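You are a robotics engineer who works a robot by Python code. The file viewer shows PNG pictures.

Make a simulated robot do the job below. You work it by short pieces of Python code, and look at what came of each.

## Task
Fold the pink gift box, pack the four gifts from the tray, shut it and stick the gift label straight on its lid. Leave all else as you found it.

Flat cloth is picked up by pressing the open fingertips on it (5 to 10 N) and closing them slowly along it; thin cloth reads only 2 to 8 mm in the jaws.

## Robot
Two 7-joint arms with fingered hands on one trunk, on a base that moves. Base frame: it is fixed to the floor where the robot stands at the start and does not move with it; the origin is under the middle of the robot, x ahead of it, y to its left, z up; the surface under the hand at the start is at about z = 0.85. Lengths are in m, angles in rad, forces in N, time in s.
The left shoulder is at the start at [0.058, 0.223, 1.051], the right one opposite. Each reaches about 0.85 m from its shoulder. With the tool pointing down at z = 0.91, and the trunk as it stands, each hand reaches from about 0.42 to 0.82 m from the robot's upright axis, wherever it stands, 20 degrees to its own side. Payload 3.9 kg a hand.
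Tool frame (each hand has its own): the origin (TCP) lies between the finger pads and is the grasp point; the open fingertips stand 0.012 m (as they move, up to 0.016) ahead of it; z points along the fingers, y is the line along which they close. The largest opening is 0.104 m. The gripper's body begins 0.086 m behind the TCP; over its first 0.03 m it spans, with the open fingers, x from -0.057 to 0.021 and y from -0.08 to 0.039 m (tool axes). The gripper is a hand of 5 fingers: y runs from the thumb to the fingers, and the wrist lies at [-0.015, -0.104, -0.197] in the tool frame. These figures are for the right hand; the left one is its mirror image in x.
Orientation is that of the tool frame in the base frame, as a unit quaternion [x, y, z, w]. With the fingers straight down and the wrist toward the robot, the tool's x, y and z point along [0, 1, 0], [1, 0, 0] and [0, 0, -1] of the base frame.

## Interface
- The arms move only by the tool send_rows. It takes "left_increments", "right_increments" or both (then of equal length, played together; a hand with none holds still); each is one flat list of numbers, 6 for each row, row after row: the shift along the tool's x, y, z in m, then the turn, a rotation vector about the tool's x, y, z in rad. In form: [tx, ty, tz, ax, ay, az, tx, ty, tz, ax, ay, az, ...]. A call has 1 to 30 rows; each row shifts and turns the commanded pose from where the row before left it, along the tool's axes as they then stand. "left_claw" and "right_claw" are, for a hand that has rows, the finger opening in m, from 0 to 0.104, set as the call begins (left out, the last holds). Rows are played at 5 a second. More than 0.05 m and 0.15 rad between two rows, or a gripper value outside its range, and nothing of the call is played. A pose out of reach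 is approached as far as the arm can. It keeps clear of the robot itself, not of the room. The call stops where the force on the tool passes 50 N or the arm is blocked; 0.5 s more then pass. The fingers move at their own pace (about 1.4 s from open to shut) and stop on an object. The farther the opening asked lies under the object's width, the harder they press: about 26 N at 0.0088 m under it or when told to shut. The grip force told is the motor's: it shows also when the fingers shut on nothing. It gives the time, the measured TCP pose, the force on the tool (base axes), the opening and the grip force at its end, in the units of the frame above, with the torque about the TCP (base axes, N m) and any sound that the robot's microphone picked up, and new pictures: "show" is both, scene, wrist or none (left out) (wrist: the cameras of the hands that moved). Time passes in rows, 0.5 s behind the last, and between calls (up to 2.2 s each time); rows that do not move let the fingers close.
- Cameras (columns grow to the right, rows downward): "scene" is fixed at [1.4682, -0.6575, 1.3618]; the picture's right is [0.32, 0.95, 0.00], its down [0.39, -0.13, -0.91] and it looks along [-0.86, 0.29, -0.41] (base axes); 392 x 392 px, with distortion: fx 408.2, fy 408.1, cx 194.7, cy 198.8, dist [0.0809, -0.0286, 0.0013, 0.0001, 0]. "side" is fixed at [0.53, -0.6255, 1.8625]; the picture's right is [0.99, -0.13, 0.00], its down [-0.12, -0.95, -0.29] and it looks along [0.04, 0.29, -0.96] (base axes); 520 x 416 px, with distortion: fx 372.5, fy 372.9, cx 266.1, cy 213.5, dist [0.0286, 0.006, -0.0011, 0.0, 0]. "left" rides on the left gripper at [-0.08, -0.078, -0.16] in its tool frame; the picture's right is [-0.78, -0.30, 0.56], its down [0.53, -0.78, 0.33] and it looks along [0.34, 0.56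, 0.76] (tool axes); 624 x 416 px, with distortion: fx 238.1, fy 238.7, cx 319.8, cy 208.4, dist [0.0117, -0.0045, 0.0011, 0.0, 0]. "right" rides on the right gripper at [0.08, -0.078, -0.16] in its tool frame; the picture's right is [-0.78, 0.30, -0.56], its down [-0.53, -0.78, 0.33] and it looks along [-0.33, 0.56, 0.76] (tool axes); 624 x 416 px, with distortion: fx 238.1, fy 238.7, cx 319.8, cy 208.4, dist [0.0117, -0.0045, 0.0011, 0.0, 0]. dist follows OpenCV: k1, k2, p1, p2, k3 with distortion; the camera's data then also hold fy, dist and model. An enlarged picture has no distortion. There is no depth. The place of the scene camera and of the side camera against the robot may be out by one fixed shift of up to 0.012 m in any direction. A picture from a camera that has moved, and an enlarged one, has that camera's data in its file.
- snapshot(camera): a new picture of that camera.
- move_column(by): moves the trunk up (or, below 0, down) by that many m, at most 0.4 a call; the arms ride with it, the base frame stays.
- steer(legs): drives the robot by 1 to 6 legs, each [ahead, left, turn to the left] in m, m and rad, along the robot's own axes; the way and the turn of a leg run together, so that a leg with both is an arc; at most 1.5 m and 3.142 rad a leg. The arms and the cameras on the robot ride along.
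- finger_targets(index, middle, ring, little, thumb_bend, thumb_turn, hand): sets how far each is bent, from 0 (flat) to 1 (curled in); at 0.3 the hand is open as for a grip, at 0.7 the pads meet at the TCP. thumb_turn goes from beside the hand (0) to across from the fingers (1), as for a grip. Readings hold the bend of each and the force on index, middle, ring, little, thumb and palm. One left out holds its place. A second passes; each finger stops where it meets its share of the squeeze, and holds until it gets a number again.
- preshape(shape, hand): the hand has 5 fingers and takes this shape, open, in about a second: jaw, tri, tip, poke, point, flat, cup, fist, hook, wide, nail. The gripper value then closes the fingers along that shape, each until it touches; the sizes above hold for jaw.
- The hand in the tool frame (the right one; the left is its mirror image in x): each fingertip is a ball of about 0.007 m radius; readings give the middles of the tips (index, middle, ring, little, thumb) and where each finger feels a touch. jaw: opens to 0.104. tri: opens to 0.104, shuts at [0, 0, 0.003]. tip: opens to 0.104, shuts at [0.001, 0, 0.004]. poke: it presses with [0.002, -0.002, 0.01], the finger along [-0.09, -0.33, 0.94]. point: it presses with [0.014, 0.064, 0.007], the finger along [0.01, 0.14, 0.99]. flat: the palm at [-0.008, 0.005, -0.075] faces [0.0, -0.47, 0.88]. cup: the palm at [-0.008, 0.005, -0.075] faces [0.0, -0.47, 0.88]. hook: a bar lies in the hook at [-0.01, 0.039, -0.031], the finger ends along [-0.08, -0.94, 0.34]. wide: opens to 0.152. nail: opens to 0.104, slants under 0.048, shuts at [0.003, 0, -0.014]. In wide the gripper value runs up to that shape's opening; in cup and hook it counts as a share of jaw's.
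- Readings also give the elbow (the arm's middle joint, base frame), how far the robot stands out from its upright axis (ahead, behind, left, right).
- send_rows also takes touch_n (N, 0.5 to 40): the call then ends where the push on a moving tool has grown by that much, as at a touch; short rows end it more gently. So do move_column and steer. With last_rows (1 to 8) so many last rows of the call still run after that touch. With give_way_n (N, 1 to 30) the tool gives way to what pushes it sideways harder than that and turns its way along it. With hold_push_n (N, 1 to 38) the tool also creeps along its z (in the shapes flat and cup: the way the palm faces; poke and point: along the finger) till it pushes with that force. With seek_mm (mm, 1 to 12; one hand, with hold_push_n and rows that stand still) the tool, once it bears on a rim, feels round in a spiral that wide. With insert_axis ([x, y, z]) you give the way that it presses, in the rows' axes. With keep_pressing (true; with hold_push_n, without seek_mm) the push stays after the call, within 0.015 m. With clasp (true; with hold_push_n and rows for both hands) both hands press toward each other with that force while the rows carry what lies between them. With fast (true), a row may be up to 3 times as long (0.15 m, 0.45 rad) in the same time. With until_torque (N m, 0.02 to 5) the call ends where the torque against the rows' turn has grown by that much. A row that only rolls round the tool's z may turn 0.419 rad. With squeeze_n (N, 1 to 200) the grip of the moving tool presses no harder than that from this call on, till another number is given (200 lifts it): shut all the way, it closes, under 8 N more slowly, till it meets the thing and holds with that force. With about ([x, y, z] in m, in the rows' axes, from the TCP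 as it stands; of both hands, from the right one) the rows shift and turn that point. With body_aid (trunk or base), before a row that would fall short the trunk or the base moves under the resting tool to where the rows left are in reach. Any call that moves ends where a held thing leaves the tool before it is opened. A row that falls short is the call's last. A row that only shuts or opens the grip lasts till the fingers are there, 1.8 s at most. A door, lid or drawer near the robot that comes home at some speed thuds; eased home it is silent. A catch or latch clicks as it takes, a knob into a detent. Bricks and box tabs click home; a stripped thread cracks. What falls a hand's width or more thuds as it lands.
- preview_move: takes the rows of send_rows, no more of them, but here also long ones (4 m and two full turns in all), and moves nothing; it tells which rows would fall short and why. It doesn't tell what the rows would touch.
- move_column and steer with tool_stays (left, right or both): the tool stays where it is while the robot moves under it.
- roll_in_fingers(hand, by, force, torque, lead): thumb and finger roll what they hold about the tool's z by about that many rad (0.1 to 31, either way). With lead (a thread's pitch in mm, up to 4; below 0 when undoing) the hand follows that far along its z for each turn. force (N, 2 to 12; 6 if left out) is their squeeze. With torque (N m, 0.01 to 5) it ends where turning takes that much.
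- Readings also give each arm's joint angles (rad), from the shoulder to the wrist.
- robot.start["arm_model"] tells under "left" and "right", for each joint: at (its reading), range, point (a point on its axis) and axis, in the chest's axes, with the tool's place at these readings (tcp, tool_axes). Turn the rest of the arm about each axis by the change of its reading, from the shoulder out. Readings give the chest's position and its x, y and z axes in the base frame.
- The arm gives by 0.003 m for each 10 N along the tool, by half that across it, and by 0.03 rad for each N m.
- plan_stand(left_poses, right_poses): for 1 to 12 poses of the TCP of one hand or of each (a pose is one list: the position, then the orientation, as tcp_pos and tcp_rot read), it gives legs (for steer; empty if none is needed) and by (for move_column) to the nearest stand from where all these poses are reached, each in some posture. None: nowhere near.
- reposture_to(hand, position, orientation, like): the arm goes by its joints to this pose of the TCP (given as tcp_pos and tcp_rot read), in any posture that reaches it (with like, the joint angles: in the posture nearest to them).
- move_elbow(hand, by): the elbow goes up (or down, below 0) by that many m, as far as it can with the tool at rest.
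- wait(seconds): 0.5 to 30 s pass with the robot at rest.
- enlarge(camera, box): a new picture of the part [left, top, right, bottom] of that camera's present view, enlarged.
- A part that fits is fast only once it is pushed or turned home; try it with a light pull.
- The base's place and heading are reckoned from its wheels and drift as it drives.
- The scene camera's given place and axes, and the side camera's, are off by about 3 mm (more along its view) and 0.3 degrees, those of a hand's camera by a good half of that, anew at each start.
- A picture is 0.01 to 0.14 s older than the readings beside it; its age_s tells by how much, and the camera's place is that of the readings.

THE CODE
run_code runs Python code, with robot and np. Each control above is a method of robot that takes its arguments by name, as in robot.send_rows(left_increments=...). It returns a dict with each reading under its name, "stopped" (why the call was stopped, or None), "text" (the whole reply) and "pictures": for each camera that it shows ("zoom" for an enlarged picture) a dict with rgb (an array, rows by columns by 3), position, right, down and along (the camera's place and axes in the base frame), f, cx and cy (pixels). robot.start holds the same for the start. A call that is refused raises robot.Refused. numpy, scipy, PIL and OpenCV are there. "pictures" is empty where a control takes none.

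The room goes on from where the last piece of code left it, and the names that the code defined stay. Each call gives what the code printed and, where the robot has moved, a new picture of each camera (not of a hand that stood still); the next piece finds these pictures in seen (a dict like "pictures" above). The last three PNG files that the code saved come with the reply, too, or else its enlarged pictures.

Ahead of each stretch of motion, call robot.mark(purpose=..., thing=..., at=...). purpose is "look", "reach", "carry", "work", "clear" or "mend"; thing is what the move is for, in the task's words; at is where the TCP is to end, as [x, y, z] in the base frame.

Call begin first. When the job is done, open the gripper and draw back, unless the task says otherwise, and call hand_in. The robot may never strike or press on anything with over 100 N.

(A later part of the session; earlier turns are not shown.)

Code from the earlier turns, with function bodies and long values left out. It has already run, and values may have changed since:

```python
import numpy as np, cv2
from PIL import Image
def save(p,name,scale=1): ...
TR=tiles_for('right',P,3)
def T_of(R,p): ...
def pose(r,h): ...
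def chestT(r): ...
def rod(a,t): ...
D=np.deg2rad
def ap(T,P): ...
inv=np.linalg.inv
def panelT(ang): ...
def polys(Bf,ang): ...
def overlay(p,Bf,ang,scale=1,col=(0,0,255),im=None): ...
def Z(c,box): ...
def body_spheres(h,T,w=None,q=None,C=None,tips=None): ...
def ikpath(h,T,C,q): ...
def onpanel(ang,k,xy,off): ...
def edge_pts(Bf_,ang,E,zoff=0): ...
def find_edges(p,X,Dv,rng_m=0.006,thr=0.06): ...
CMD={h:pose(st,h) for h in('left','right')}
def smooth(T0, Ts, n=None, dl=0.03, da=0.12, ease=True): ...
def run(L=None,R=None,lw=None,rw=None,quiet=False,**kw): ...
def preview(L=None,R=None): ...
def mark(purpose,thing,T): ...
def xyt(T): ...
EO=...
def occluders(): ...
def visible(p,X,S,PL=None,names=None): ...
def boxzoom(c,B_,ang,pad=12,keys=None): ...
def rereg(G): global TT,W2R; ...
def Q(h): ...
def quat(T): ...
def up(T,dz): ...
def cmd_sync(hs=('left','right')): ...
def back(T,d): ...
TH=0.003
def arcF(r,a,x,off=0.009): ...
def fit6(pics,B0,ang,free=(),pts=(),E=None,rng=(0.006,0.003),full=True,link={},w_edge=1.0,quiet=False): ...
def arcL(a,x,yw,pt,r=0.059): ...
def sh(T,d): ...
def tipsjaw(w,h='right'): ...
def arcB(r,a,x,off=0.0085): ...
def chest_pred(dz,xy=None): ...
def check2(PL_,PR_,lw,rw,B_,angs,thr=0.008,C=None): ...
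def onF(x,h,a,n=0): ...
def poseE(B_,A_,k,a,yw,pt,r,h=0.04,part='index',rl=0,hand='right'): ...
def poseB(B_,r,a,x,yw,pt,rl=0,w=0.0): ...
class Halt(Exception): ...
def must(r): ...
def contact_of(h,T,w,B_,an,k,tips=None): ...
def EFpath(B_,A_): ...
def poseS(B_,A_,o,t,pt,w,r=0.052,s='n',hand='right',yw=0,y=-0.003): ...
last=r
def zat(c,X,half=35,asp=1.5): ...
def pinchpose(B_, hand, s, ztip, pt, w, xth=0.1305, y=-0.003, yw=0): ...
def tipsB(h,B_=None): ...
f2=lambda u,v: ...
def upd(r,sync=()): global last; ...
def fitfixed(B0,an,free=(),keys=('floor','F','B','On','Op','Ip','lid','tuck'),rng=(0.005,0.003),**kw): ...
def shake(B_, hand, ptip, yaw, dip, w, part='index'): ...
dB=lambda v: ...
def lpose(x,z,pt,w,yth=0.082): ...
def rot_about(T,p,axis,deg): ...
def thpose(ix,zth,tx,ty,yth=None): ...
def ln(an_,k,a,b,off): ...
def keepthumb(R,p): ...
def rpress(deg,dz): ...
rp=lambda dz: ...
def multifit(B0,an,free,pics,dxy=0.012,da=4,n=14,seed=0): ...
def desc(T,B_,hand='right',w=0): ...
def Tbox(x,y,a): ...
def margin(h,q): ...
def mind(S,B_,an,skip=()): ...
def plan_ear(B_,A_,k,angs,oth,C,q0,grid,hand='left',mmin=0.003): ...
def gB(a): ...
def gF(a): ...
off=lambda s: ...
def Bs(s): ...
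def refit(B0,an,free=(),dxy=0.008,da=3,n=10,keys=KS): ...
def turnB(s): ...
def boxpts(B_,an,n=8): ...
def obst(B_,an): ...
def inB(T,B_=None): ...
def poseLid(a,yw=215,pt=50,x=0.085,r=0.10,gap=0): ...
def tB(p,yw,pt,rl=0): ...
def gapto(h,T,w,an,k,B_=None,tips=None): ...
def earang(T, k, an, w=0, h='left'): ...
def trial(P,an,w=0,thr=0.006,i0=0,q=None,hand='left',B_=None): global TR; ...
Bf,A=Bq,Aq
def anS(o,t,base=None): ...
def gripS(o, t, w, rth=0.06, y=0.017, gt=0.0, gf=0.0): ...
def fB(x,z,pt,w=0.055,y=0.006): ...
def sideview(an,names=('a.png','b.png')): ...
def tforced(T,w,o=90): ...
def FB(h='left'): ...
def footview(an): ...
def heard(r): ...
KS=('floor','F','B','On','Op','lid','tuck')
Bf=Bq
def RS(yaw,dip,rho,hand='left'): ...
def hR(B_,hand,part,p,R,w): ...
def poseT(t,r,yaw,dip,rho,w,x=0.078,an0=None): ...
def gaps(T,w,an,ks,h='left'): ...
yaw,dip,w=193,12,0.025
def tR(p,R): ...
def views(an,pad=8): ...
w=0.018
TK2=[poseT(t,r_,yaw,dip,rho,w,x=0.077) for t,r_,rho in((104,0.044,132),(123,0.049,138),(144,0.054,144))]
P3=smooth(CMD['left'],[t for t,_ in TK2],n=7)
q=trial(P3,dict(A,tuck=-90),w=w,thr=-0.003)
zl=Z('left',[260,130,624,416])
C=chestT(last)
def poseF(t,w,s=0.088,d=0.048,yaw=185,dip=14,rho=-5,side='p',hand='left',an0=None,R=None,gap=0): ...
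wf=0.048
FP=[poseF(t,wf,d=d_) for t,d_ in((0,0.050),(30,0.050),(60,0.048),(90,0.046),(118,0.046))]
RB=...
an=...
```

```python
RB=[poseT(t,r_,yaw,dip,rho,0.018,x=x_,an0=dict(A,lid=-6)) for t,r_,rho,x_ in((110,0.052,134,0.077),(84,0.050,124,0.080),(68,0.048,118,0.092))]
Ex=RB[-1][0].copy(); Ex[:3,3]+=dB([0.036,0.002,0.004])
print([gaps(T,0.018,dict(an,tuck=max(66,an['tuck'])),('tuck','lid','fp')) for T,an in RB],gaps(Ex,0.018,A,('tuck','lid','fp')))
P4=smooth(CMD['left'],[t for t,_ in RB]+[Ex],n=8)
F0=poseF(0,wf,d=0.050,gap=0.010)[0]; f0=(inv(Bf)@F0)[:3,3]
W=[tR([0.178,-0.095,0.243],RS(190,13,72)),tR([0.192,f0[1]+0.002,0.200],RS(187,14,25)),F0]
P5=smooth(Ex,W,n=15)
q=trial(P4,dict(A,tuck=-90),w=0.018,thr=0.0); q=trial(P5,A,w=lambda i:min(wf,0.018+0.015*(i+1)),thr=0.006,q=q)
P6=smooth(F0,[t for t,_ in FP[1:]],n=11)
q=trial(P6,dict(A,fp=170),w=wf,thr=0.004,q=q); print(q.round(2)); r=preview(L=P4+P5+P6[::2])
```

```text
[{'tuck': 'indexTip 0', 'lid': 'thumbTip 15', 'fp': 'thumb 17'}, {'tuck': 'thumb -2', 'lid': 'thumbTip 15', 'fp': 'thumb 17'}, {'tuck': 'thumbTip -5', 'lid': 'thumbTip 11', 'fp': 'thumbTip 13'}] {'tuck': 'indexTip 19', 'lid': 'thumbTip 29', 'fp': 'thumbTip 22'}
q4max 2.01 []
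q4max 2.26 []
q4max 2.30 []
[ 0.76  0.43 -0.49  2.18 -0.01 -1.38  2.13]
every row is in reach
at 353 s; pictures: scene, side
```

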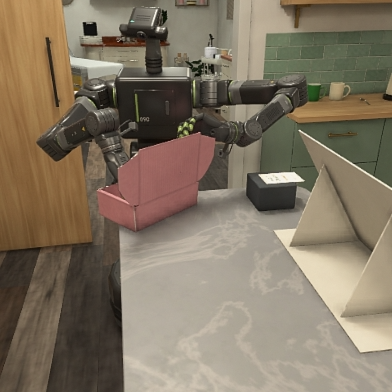

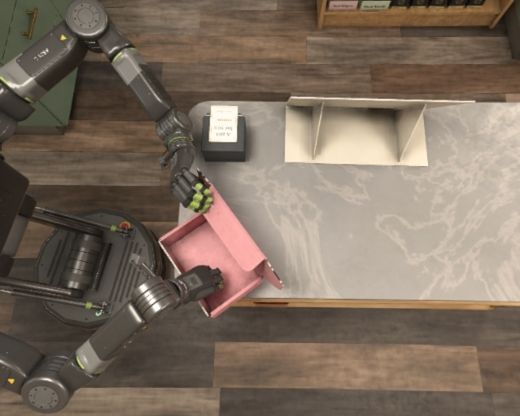

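```python
RB=[poseT(t,r_,yaw,dip,rho,0.018,x=x_,an0=dict(A,lid=-6)) for t,r_,rho,x_ in((110,0.052,130,0.077),(84,0.050,109,0.080),(68,0.048,92,0.092))]
Ex=RB[-1][0].copy(); Ex[:3,3]+=dB([0.036,0.002,0.004])
print([gaps(T,0.018,dict(an,tuck=max(66,an['tuck'])),('tuck','lid','fp')) for T,an in RB],gaps(Ex,0.018,A,('tuck','lid','fp')))
P4=smooth(CMD['left'],[t for t,_ in RB]+[Ex],n=9)
W=[tR([0.178,-0.095,0.243],RS(190,13,58)),tR([0.192,f0[1]+0.002,0.200],RS(187,14,20)),F0]
P5=smooth(Ex,W,n=13)
q=trial(P4,dict(A,tuck=-90),w=0.018,thr=0.0); ok=not TR; q=trial(P5,A,w=lambda i:min(wf,0.018+0.015*(i+1)),thr=0.006,q=q)
if ok and not TR:
    mark('clear','pink gift box (tuck)',Ex); r=must(run(L=P4))
    mark('reach','pink gift box (left flap of the lid)',F0); r=must(run(L=P5,lw=wf))
    print(np.round(tipsB('left'),4).tolist())
    pics=[boxzoom('side',Bf,A,keys=KS+('fp','fn'),pad=8),boxzoom('scene',Bf,A,keys=KS+('fp','fn'),pad=8)]
    Bq,Aq=fit6(pics,Bf,A,free=('lid','tuck','fp'),full=False,rng=(0.008,0.003))
    Image.fromarray(overlay(pics[0],Bq,Aq,2)).save('a.png'); Image.fromarray(overlay(pics[1],Bq,Aq,2)).save('b.png')
```

```text
[{'tuck': 'indexTip 0', 'lid': 'thumbTip 16', 'fp': 'thumb 18'}, {'tuck': 'indexTip 0', 'lid': 'thumbTip 22', 'fp': 'thumb 24'}, {'tuck': 'indexTip 0', 'lid': 'thumbTip 23', 'fp': 'thumbTip 24'}] {'tuck': 'indexTip 19', 'lid': 'thumbTip 36', 'fp': 'thumbTip 28'}
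q4max 2.15 []
q4max 2.29 []
t 353.9 stopped=stopped in row 1 (left hand): the held thing left the tool; the commanded pose is now the measured one
 l p[ 0.4306 -0.3465  1.0415] err 75.4mm/52.3deg F[-1.5, 0.1, 3.3] w0.0188 g0.0 ff[3.1, 0.1, 0.0, 0.0, 0.6, 0.1] q[ 1.9  1.  -2.   1.8 -2.1 -0.5  2.8]
 r p[ 0.3604 -0.5113  0.8757] err 1.4mm/0.5deg F[-0.8, -1.1, 24.1] w0.0895 g0.0 ff[0.0, 23.1, 0.0, 0.0, 0.1, 0.1] q[ 1.3  0.3 -0.9  1.4  1.1 -1.6 -0. ]
   >> left joints allow a turn about the tool's z of: [1.047, -3.665]
   >> stopped in row 1 (left hand): the held thing left the tool; the commanded pose is now the measured one
Traceback (most recent call last):
  File "code209", line 9, in <module>
    mark('clear','pink gift box (tuck)',Ex); r=must(run(L=P4))
                                               ~~~~^^^^^^^^^^^
  File "code63", line 4, in must
    if r['stopped']: raise Halt(r['stopped'])
                     ^^^^^^^^^^^^^^^^^^^^^^^^
Halt: stopped in row 1 (left hand): the held thing left the tool; the commanded pose is now the measured one
at 354 s; pictures: scene, side
```

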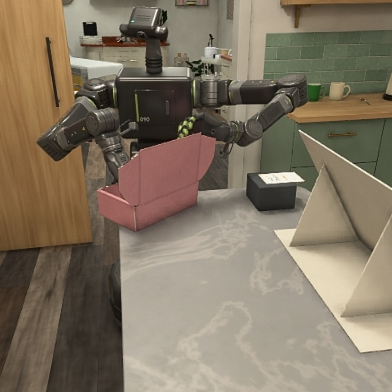

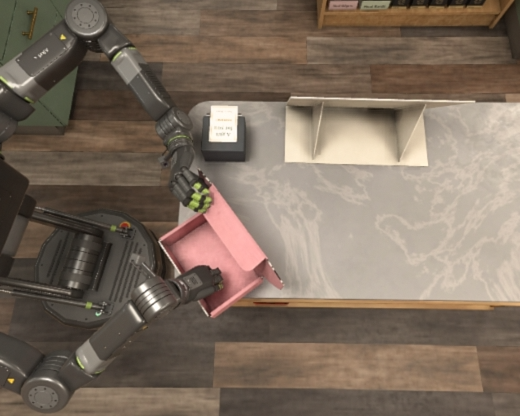

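```python
print(last.get('right_still pressing with'))
P4=smooth(CMD['left'],[t for t,_ in RB]+[Ex],n=9)
mark('clear','pink gift box (tuck)',Ex); r=must(run(L=P4,lw=0.022))
mark('reach','pink gift box (left flap of the lid)',F0); r=must(run(L=P5,lw=wf))
print(np.round(tipsB('left'),4).tolist())
pics=[boxzoom('side',Bf,A,keys=KS+('fp','fn'),pad=8),boxzoom('scene',Bf,A,keys=KS+('fp','fn'),pad=8)]
Bq,Aq=fit6(pics,Bf,A,free=('lid','tuck','fp'),full=False,rng=(0.008,0.003))
Image.fromarray(overlay(pics[0],Bq,Aq,2)).save('a.png'); Image.fromarray(overlay(pics[1],Bq,Aq,2)).save('b.png')
```

```text
22
t 356.2 stopped=None
 l p[ 0.4038 -0.3034  1.0926] err 3.6mm/0.6deg F[-1.0, 0.0, -0.4] w0.0221 g0.0 ff[0.0, 0.1, 0.1, 0.0, 0.1, 0.0] q[ 1.7  1.2 -1.8  2.1 -1.  -0.7  2.4]
 r p[ 0.3605 -0.5105  0.8753] err 1.8mm/0.4deg F[-0.6, -1.3, 23.4] w0.0897 g0.1 ff[0.1, 24.1, 0.0, 0.1, 0.0, 0.0] q[ 1.3  0.3 -0.9  1.4  1.1 -1.6 -0. ]
   >> left joints allow a turn about the tool's z of: [1.396, -2.443]
t 359.5 stopped=None
 l p[ 0.457  -0.2414  1.0065] err 2.6mm/0.8deg F[0.2, 0.2, -0.5] w0.0461 g0.2 ff[0.0, 0.1, 0.0, 0.1, 0.3, 0.1] q[ 1.6  1.2 -1.6  2.2  0.2 -1.   2.9]
 r p[ 0.3607 -0.5106  0.8754] err 1.8mm/0.4deg F[-0.5, -1.4, 24.4] w0.0900 g0.2 ff[0.0, 23.9, 0.0, 0.0, 0.1, 0.1] q[ 1.3  0.3 -0.9  1.4  1.1 -1.6 -0. ]
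   >> left joints allow a turn about the tool's z of: [1.222, -1.571]
[[0.1603, -0.1733, 0.1585], [0.1653, -0.1715, 0.1429], [0.1721, -0.1703, 0.1272], [0.189, -0.1696, 0.1162], [0.1573, -0.1096, 0.1589]]
fit [ 0.4118 -0.4537  0.85  ] zyx [119.3  -0.    0. ] {'lid': -5.0, 'tuck': 69.3, 'fp': -3.9} n [70, 51] med 0.89 pts
at 360 s; pictures: scene, left, side, a.png, b.png
```

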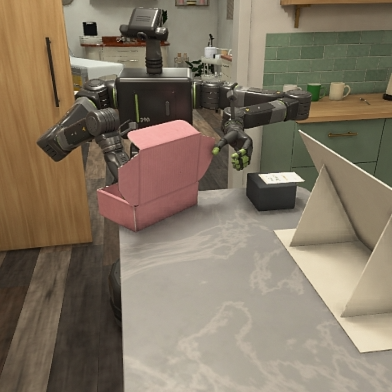

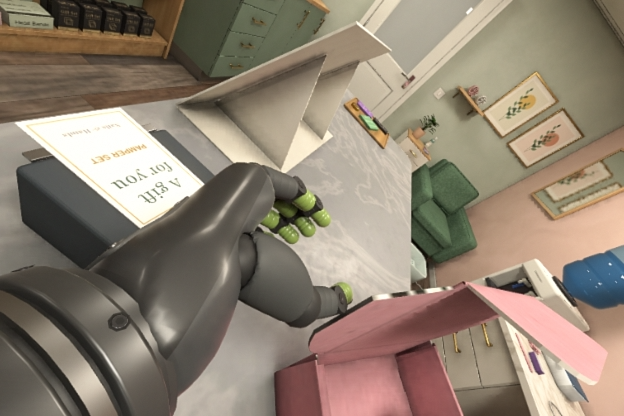

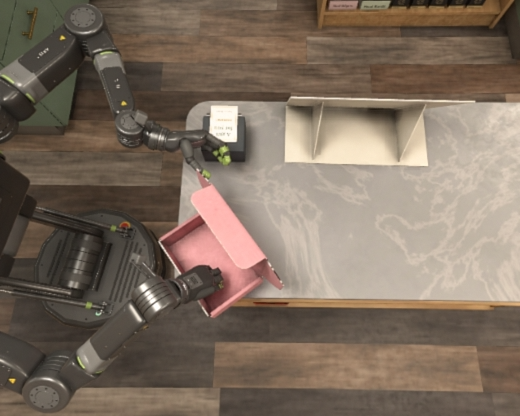

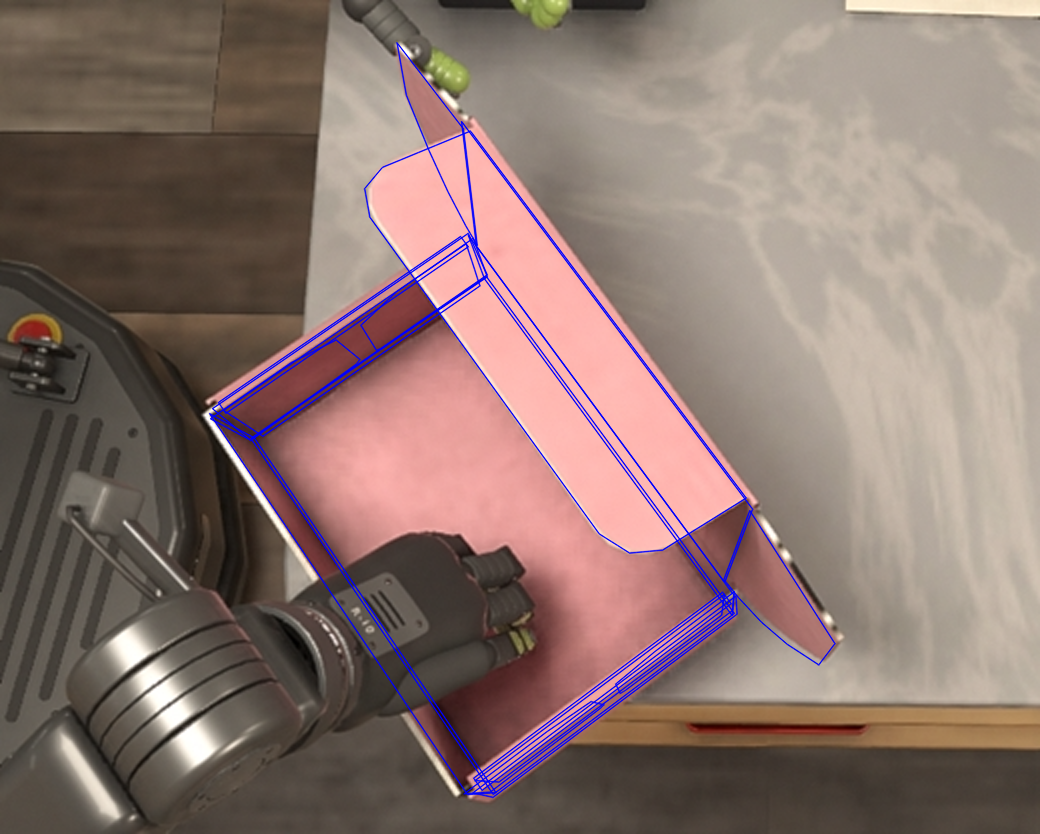

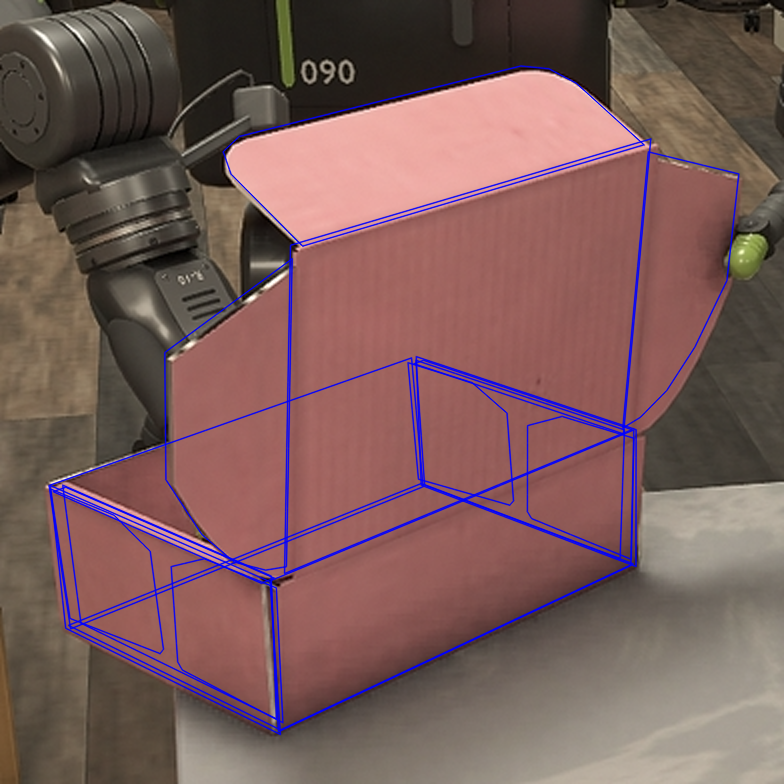

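```python
A.update(tuck=69,lid=-5.5)
FP=[poseF(t,wf,d=d_) for t,d_ in((0,0.050),(30,0.050),(60,0.048),(90,0.046),(120,0.046))]
P6=smooth(CMD['left'],[t for t,_ in FP[1:]],n=11)
C=chestT(last); q=trial(P6,dict(A,fp=170),w=wf,thr=0.003); r=preview(L=P6)
if not TR and 'every row' in r['text']:
    mark('work','pink gift box (crease the left flap)',P6[-1]); r=must(run(L=P6))
    print(FB(),np.round(tipsB('left'),4).tolist()); pics=views(FP[-1][1])
```

```text
q4max 2.31 []
every row is in reach
t 362.1 stopped=None
 l p[ 0.4317 -0.3297  1.0149] err 2.0mm/0.8deg F[1.0, 3.0, 1.2] w0.0475 g0.0 ff[0.0, 0.0, 0.0, 0.0, 2.6, 0.0] q[ 1.3  0.8 -1.2  2.2  0.2 -1.3  2.8]
 r p[ 0.3606 -0.511   0.8752] err 1.4mm/0.4deg F[-0.5, -1.0, 23.8] w0.0895 g0.0 ff[0.0, 23.5, 0.0, 0.1, 0.0, 0.1] q[ 1.3  0.3 -0.9  1.4  1.1 -1.6 -0. ]
   >> left joints allow a turn about the tool's z of: [1.92, -1.396]
[ 2.1 -2.3  1.2] [[0.0952, -0.1084, 0.1669], [0.1002, -0.1066, 0.1513], [0.107, -0.1054, 0.1356], [0.1239, -0.1048, 0.1245], [0.0921, -0.0445, 0.1677]]
at 362 s; pictures: scene, left, side, a.png, b.png
```

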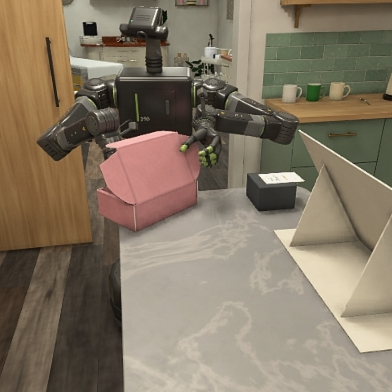

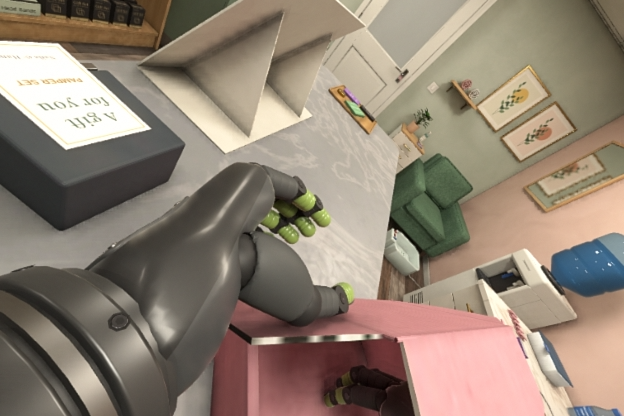

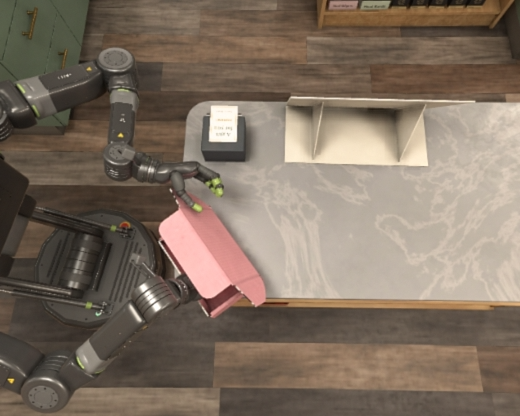

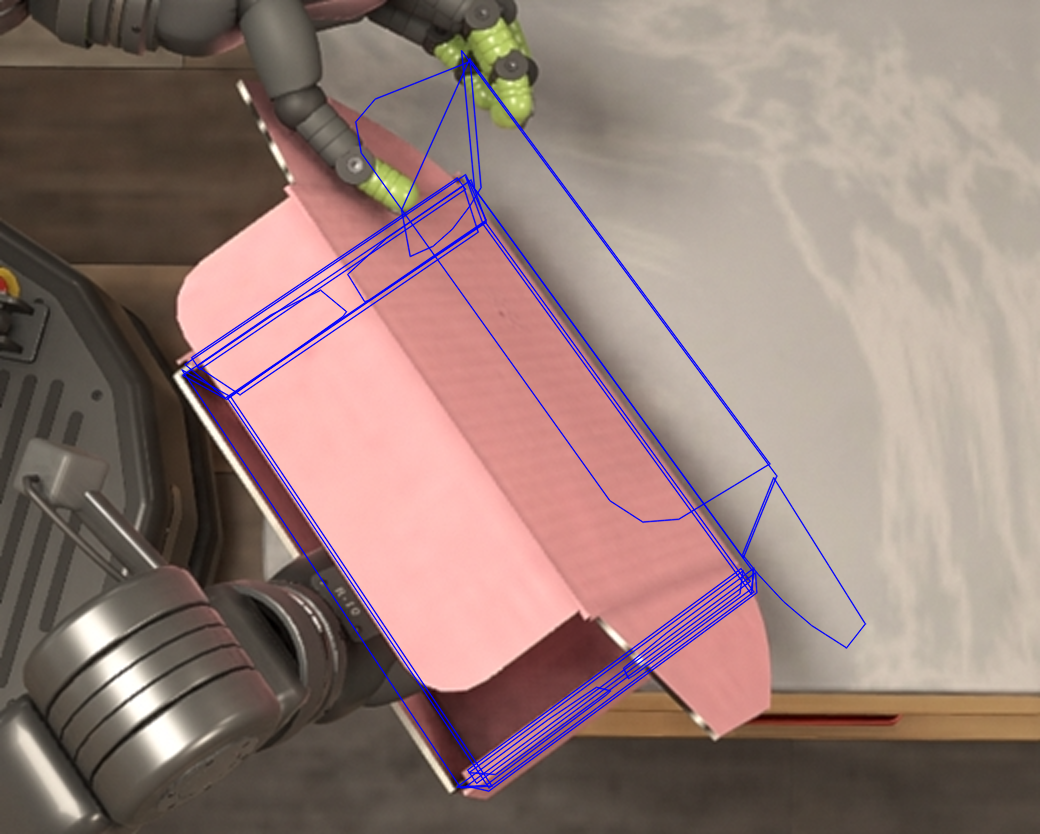

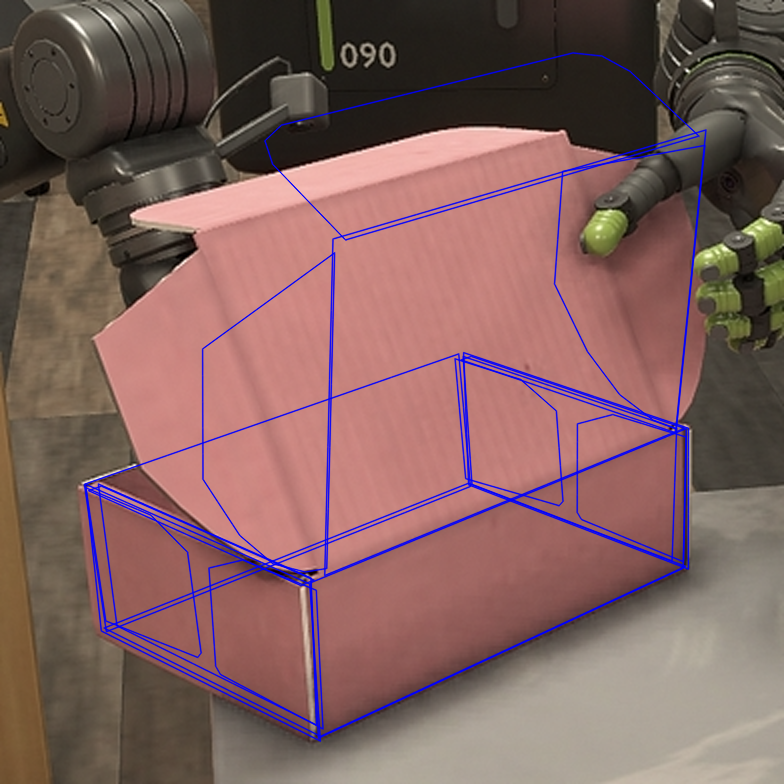

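```python
best=None
for a0 in (26,30,34):
    Bq,Aq=fit6(pics,Bf,dict(A,lid=a0,fp=10,tuck=69),free=('lid','tuck','fp','fn'),full=False,rng=(0.006,0.003))
Image.fromarray(overlay(pics[0],Bq,Aq,2)).save('a.png'); Image.fromarray(overlay(pics[1],Bq,Aq,2)).save('b.png')
TRm=pose(last,'right'); print(inB(TRm), np.round(tipsB('right'),4).tolist())
print(gapto('right',TRm,None,Aq,'tuck',tips=last['right_fingertips']))
zr=Z('right',[0,0,624,416]); save(zr,'c.png',2)
```

```text
fit [ 0.411  -0.4539  0.85  ] zyx [119.  -0.   0.] {'lid': 28.5, 'tuck': 66.5, 'fp': 3.3, 'fn': 0.3} n [45, 52] med 0.44 pts 
fit [ 0.411  -0.4536  0.85  ] zyx [118.9  -0.    0. ] {'lid': 29.8, 'tuck': 64.5, 'fp': 1.0, 'fn': -1.6} n [56, 48] med 0.46 pts 
fit [ 0.4109 -0.4532  0.85  ] zyx [118.9  -0.    0. ] {'lid': 30.3, 'tuck': 65.7, 'fp': 4.1, 'fn': -1.7} n [49, 29] med 0.58 pts 
([-0.0262, 0.0734, 0.0252], 'yaw -87', 'pitch -12') [[-0.0175, 0.0225, 0.0101], [-0.0353, 0.0227, 0.0105], [-0.0514, 0.0209, 0.0146], [-0.0655, 0.0182, 0.0305], [-0.0287, 0.1254, 0.0324]]
(np.float64(0.009656257596090444), 'base')
at 362 s; pictures: a.png, b.png, c.png
```

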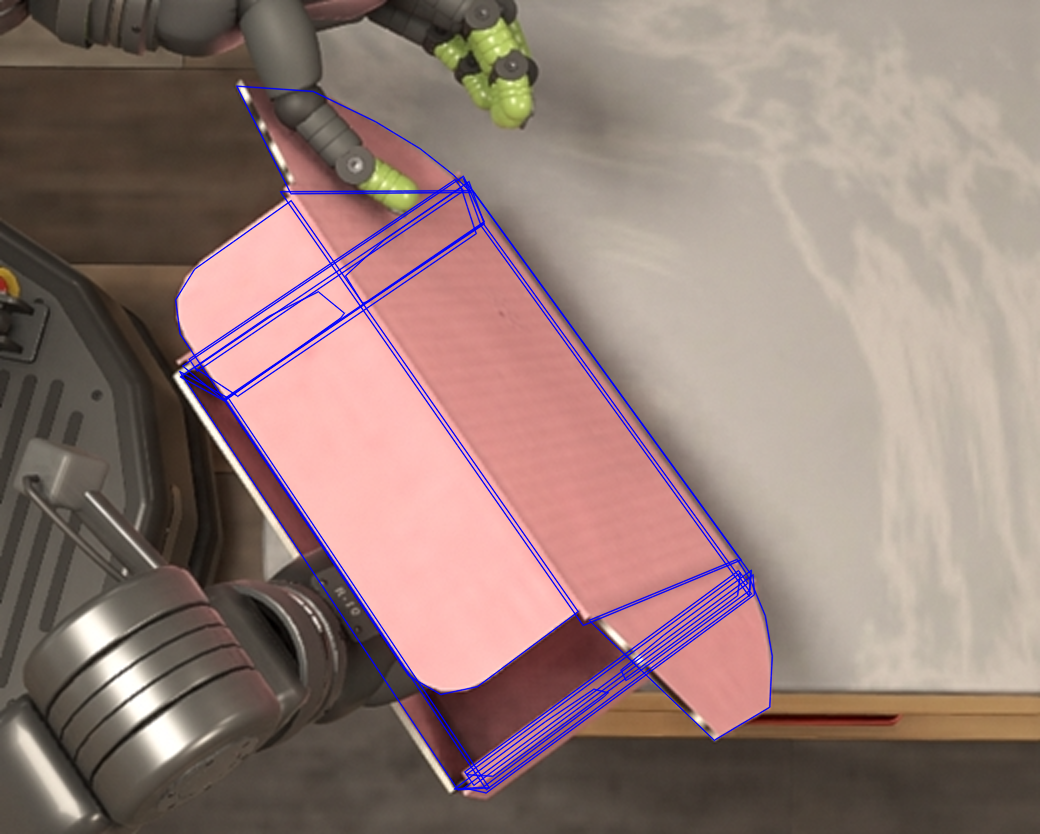

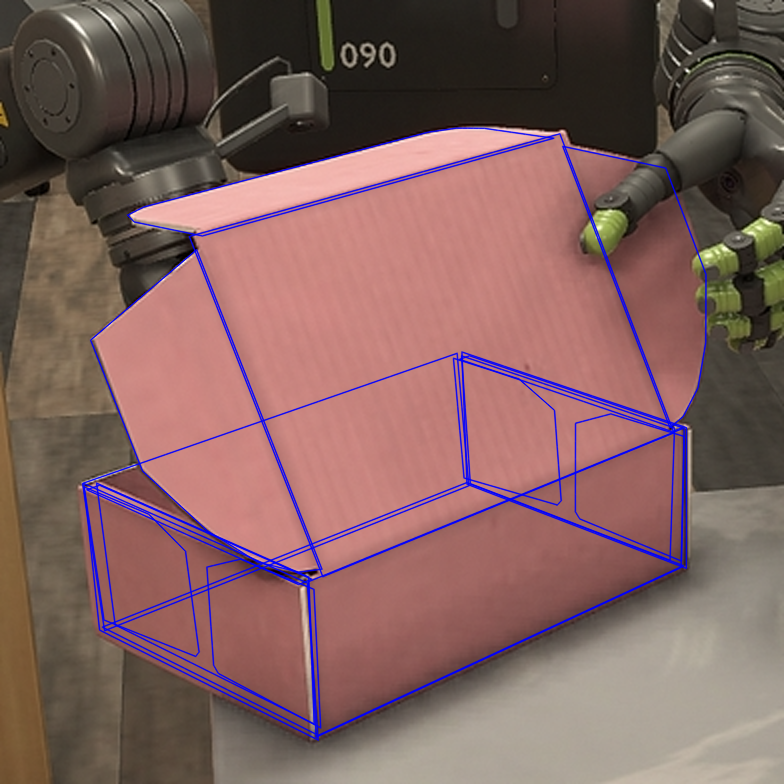

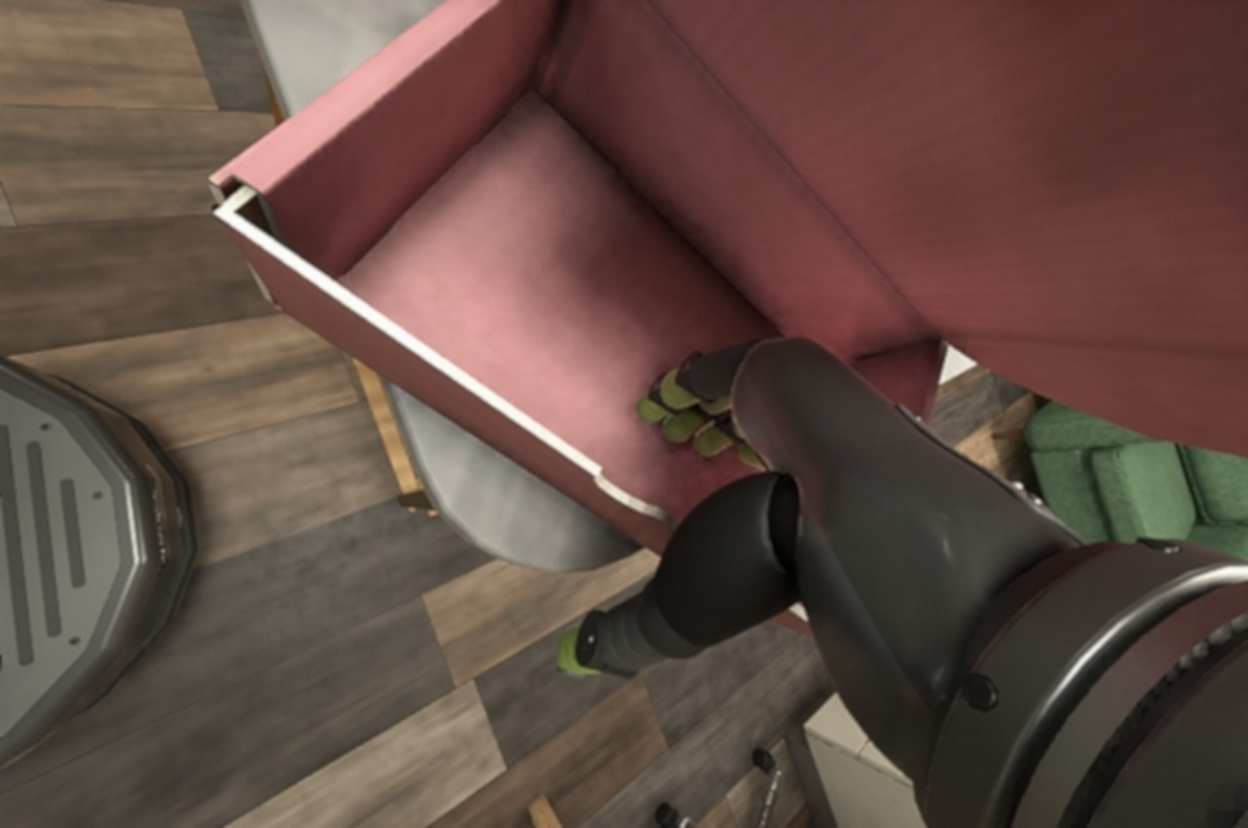

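```python
A.update(tuck=65,fp=3,fn=0,lid=30)
cmd_sync(('right',))
piv=ap(Bf,[-0.0353,0.0227,0.004]); ax=Bf[:3,0]
def tilt(T,deg): 
    R=rod(ax,D(deg)); M=T_of(R,piv-R@piv); return M@T
for deg in (10,14,17,20):
    T=tilt(TRm,deg); a=[a for a in np.arange(-10,32,0.5) if gapto('right',T,None,dict(A,lid=a),'tuck',tips=last['right_fingertips'])[0]<0.0097][0]
    q,e,_=ikpath('right',T,C,Q('right')); print(deg,inB(T),'lid stop',a,q.round(2),round(e*1000,1),np.round(ap(inv(Bf)@T,last['right_fingertips'])[:,2],4))
dcm=CMD['right'][:3,3]-TRm[:3,3]
def tiltc(deg): 
    T=tilt(TRm,deg); T[:3,3]+=dcm; return T
PR_=[tiltc(17*s) for s in (0,0,0.08,0.25,0.48,0.72,0.91,1.0)]
A10=dict(A,lid=11)
F0=poseF(3,wf,d=0.050,s=0.082,gap=0.008,an0=A10,rho=8)[0]
T0=CMD['left']; Tb=T0.copy(); Tb[:3,3]+=dB([0.012,-0.030,0.002])
PL_=smooth(T0,[Tb,F0],n=8)
for i,(a,b) in enumerate(zip(PL_,PR_)):
    al=30-19*[0,0,0.08,0.25,0.48,0.72,0.91,1.0][i]; print(i,round(al),gaps(a,wf,dict(A,lid=al),('lid','fp')))
r=preview(L=PL_,R=PR_)
```

```text
right cmd-meas [ -3.8  -2.2 -15.8]
10 ([-0.0262, 0.0689, 0.0337], 'yaw -87', 'pitch -22') lid stop 17.5 [ 1.44  0.22 -1.01  1.19  1.14 -1.66 -0.04] 0.0 [0.01   0.0104 0.0141 0.0293 0.0498]
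14 ([-0.0262, 0.0667, 0.0368], 'yaw -87', 'pitch -26') lid stop 10.5 [ 1.5   0.18 -1.07  1.09  1.18 -1.68 -0.05] 0.0 [0.0099 0.0103 0.0138 0.0286 0.0564]
17 ([-0.0262, 0.0649, 0.0391], 'yaw -87', 'pitch -29') lid stop 5.5 [ 1.53  0.14 -1.1   1.01  1.19 -1.71 -0.08] 0.0 [0.0098 0.0102 0.0136 0.028  0.0612]
20 ([-0.0262, 0.063, 0.0413], 'yaw -87', 'pitch -32') lid stop 1.0 [ 1.56  0.09 -1.12  0.92  1.2  -1.74 -0.11] 0.0 [0.0097 0.0101 0.0133 0.0274 0.0659]
0 30 {'lid': 'thumb 16', 'fp': 'base 16'}
1 30 {'lid': 'thumb 26', 'fp': 'base 21'}
2 28 {'lid': 'thumbTip 31', 'fp': 'base 28'}
3 25 {'lid': 'thumbTip 30', 'fp': 'thumb 30'}
4 21 {'lid': 'thumbTip 28', 'fp': 'thumb 25'}
5 16 {'lid': 'thumbTip 29', 'fp': 'thumb 19'}
6 13 {'lid': 'thumbTip 34', 'fp': 'thumb 13'}
7 11 {'lid': 'thumbTip 43', 'fp': 'thumb 7'}
every row is in reach
at 362 s; pictures: scene, side
```

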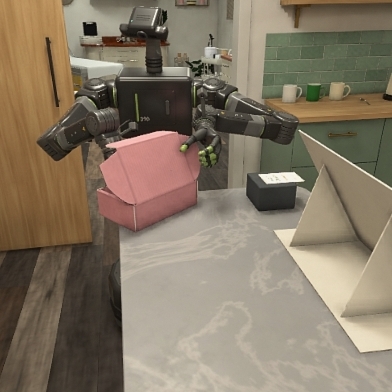

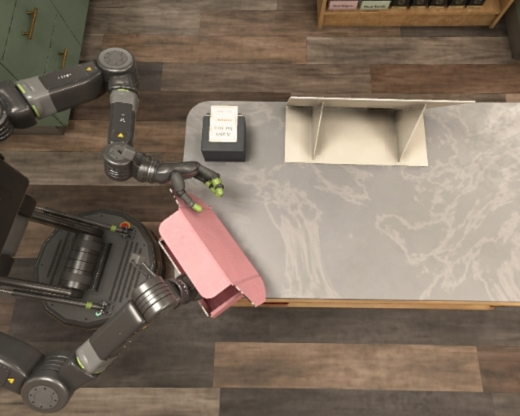

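```python
print(last.get('left_touch'),last.get('right_touch'),last['left_wrist_torque'])
X=ap(pose(last,'left'),last['left_touch'][4]); print(ap(inv(Bf),X).round(4), ap(inv(Bf@panelT(A)['lid']),X).round(4))
print(gaps(pose(last,'left'),wf,A,('lid','fp')))
z=zat('scene',ap(Bf,[-0.03,0.05,0.2]),22); save(z,'a.png',2); z=zat('side',ap(Bf,[-0.03,0.05,0.2]),22); save(z,'b.png',2)
```

```text
[None, None, None, None, [0.0034, -0.0468, -0.0166]] [None, [-0.0068, 0.0534, 0.0121], None, None, None] [-0.01, 0.07, -0.08]
[ 0.1103 -0.0286  0.1699] [ 0.1103 -0.2585 -0.0018]
{'lid': 'thumb 5', 'fp': 'thumb 5'}
at 362 s; pictures: a.png, b.png
```

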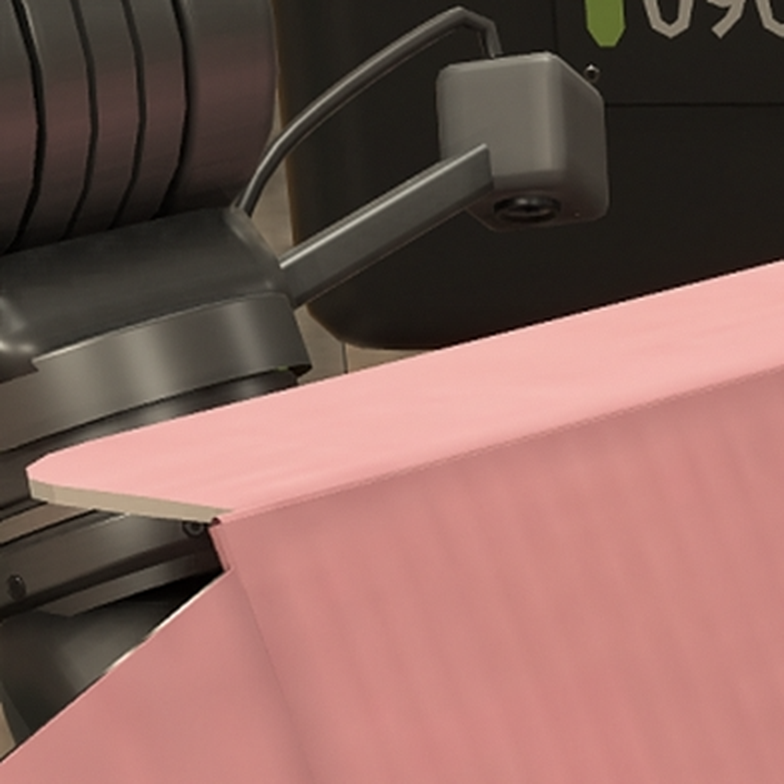

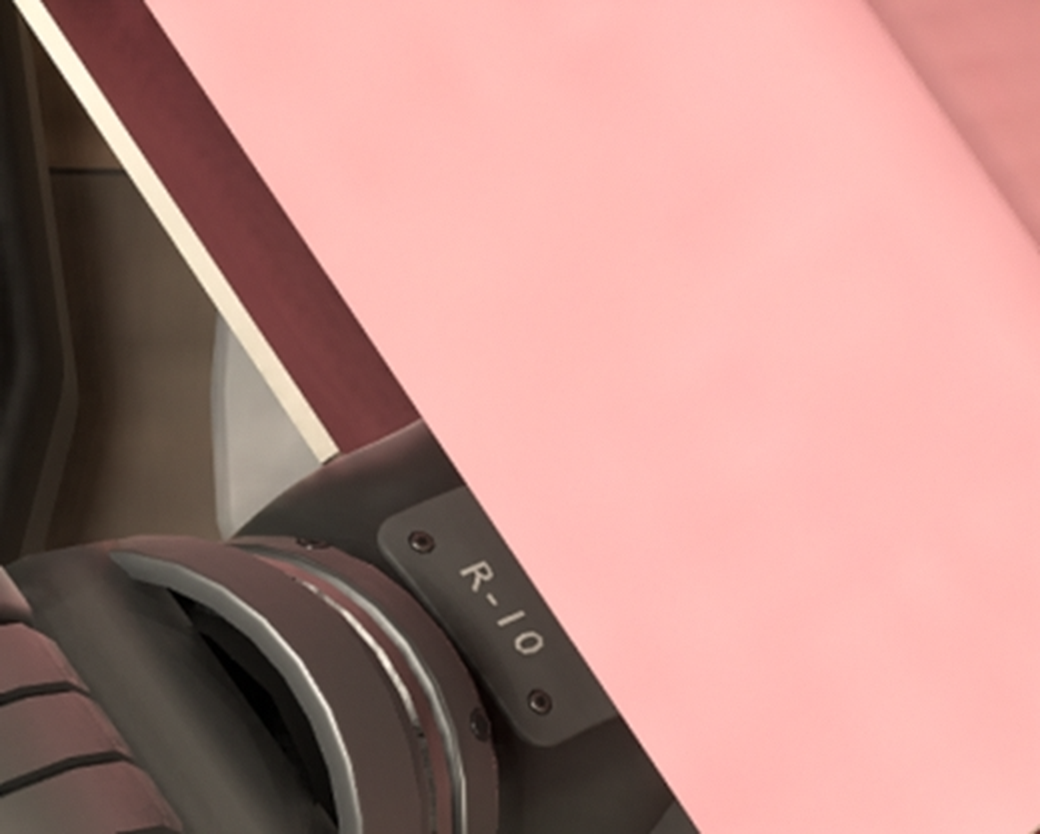

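```python
sv=(0,0,0.08,0.25,0.48,0.72,0.91,1.0)
PR_=[tiltc(18*s) for s in sv]
A10=dict(A,lid=6)
F0=poseF(3,wf,d=0.052,s=0.080,gap=0.010,an0=A10,rho=5)[0]
Tb=T0.copy(); Tb[:3,3]+=dB([0.010,-0.036,0.0])
PL_=smooth(T0,[Tb,F0],n=8)
mark('mend','pink gift box (left flap of the lid, with the lid backed)',F0)
r=must(run(L=PL_,R=PR_))
print(FB('right'),np.round(tipsB('right'),4).tolist(),np.round(tipsB('left'),4).tolist())
def lidfit(an,free=('lid','tuck','fp','fn'),starts=(0,),B0=None):
    B0=Bf if B0 is None else B0
    pics=[boxzoom('side',B0,an,keys=KS+('fp','fn'),pad=10),boxzoom('scene',B0,an,keys=KS+('fp','fn'),pad=10)]; best=None
    for da in starts:
        Bq,Aq=fit6(pics,B0,dict(an,lid=an['lid']+da),free=free,full=False,rng=(0.008,0.004,0.003),quiet=True)
        X,Dv=edge_pts(Bq,Aq,EO); S=occluders(); sc=0
        for p in pics:
            ok=np.where(visible(p,X,S,polys(Bq,Aq),[e[0] for e in EO]))[0]; sc+=len(find_edges(p,X[ok],Dv[ok],0.0022))
        if best is None or sc>best[0]: best=(sc,Bq,Aq)
    sc,Bq,Aq=best; print(sc,(inv(Bf)@Bq)[:2,3].round(4),round(np.rad2deg(xyt(inv(Bf)@Bq)[2]),1),{k:round(float(Aq[k]),1) for k in free})
    Image.fromarray(overlay(pics[0],Bq,Aq,2)).save('a.png'); Image.fromarray(overlay(pics[1],Bq,Aq,2)).save('b.png'); return Bq,Aq
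Bq,Aq=lidfit(A10,starts=(-4,0,4,8))
```

```text
t 364.1 stopped=None
 l p[ 0.4372 -0.2525  1.0069] err 4.4mm/0.8deg F[0.5, -0.6, 0.1] w0.0481 g0.1 ff[0.1, 0.0, 0.0, 0.0, 0.1, 0.0] q[ 1.1  1.1 -1.1  2.2  0.  -1.1  2.7]
 r p[ 0.3703 -0.5042  0.8889] err 16.6mm/0.4deg F[2.6, -1.1, 28.1] w0.0894 g0.2 ff[20.2, 8.2, 0.0, 0.0, 0.1, 0.0] q[ 1.5  0.1 -1.   1.   1.1 -1.8 -0.1]
   >> left joints allow a turn about the tool's z of: [1.222, -1.571]
   >> right joints allow a turn about the tool's z of: [1.745, -0.524]
[-2.2 -1.7 28.1] [[-0.0175, 0.0201, 0.0104], [-0.0334, 0.0202, 0.0096], [-0.0503, 0.0152, 0.0124], [-0.0646, 0.0078, 0.0267], [-0.0273, 0.1089, 0.0619]] [[0.1588, -0.1497, 0.1641], [0.164, -0.1507, 0.1484], [0.171, -0.1524, 0.1328], [0.188, -0.1542, 0.1221], [0.1583, -0.0863, 0.1531]]
106 [0.001  0.0012] -0.4 {'lid': 11.5, 'tuck': 65.9, 'fp': 2.7, 'fn': -1.7}
at 364 s; pictures: scene, right, left, side, a.png, b.png
```

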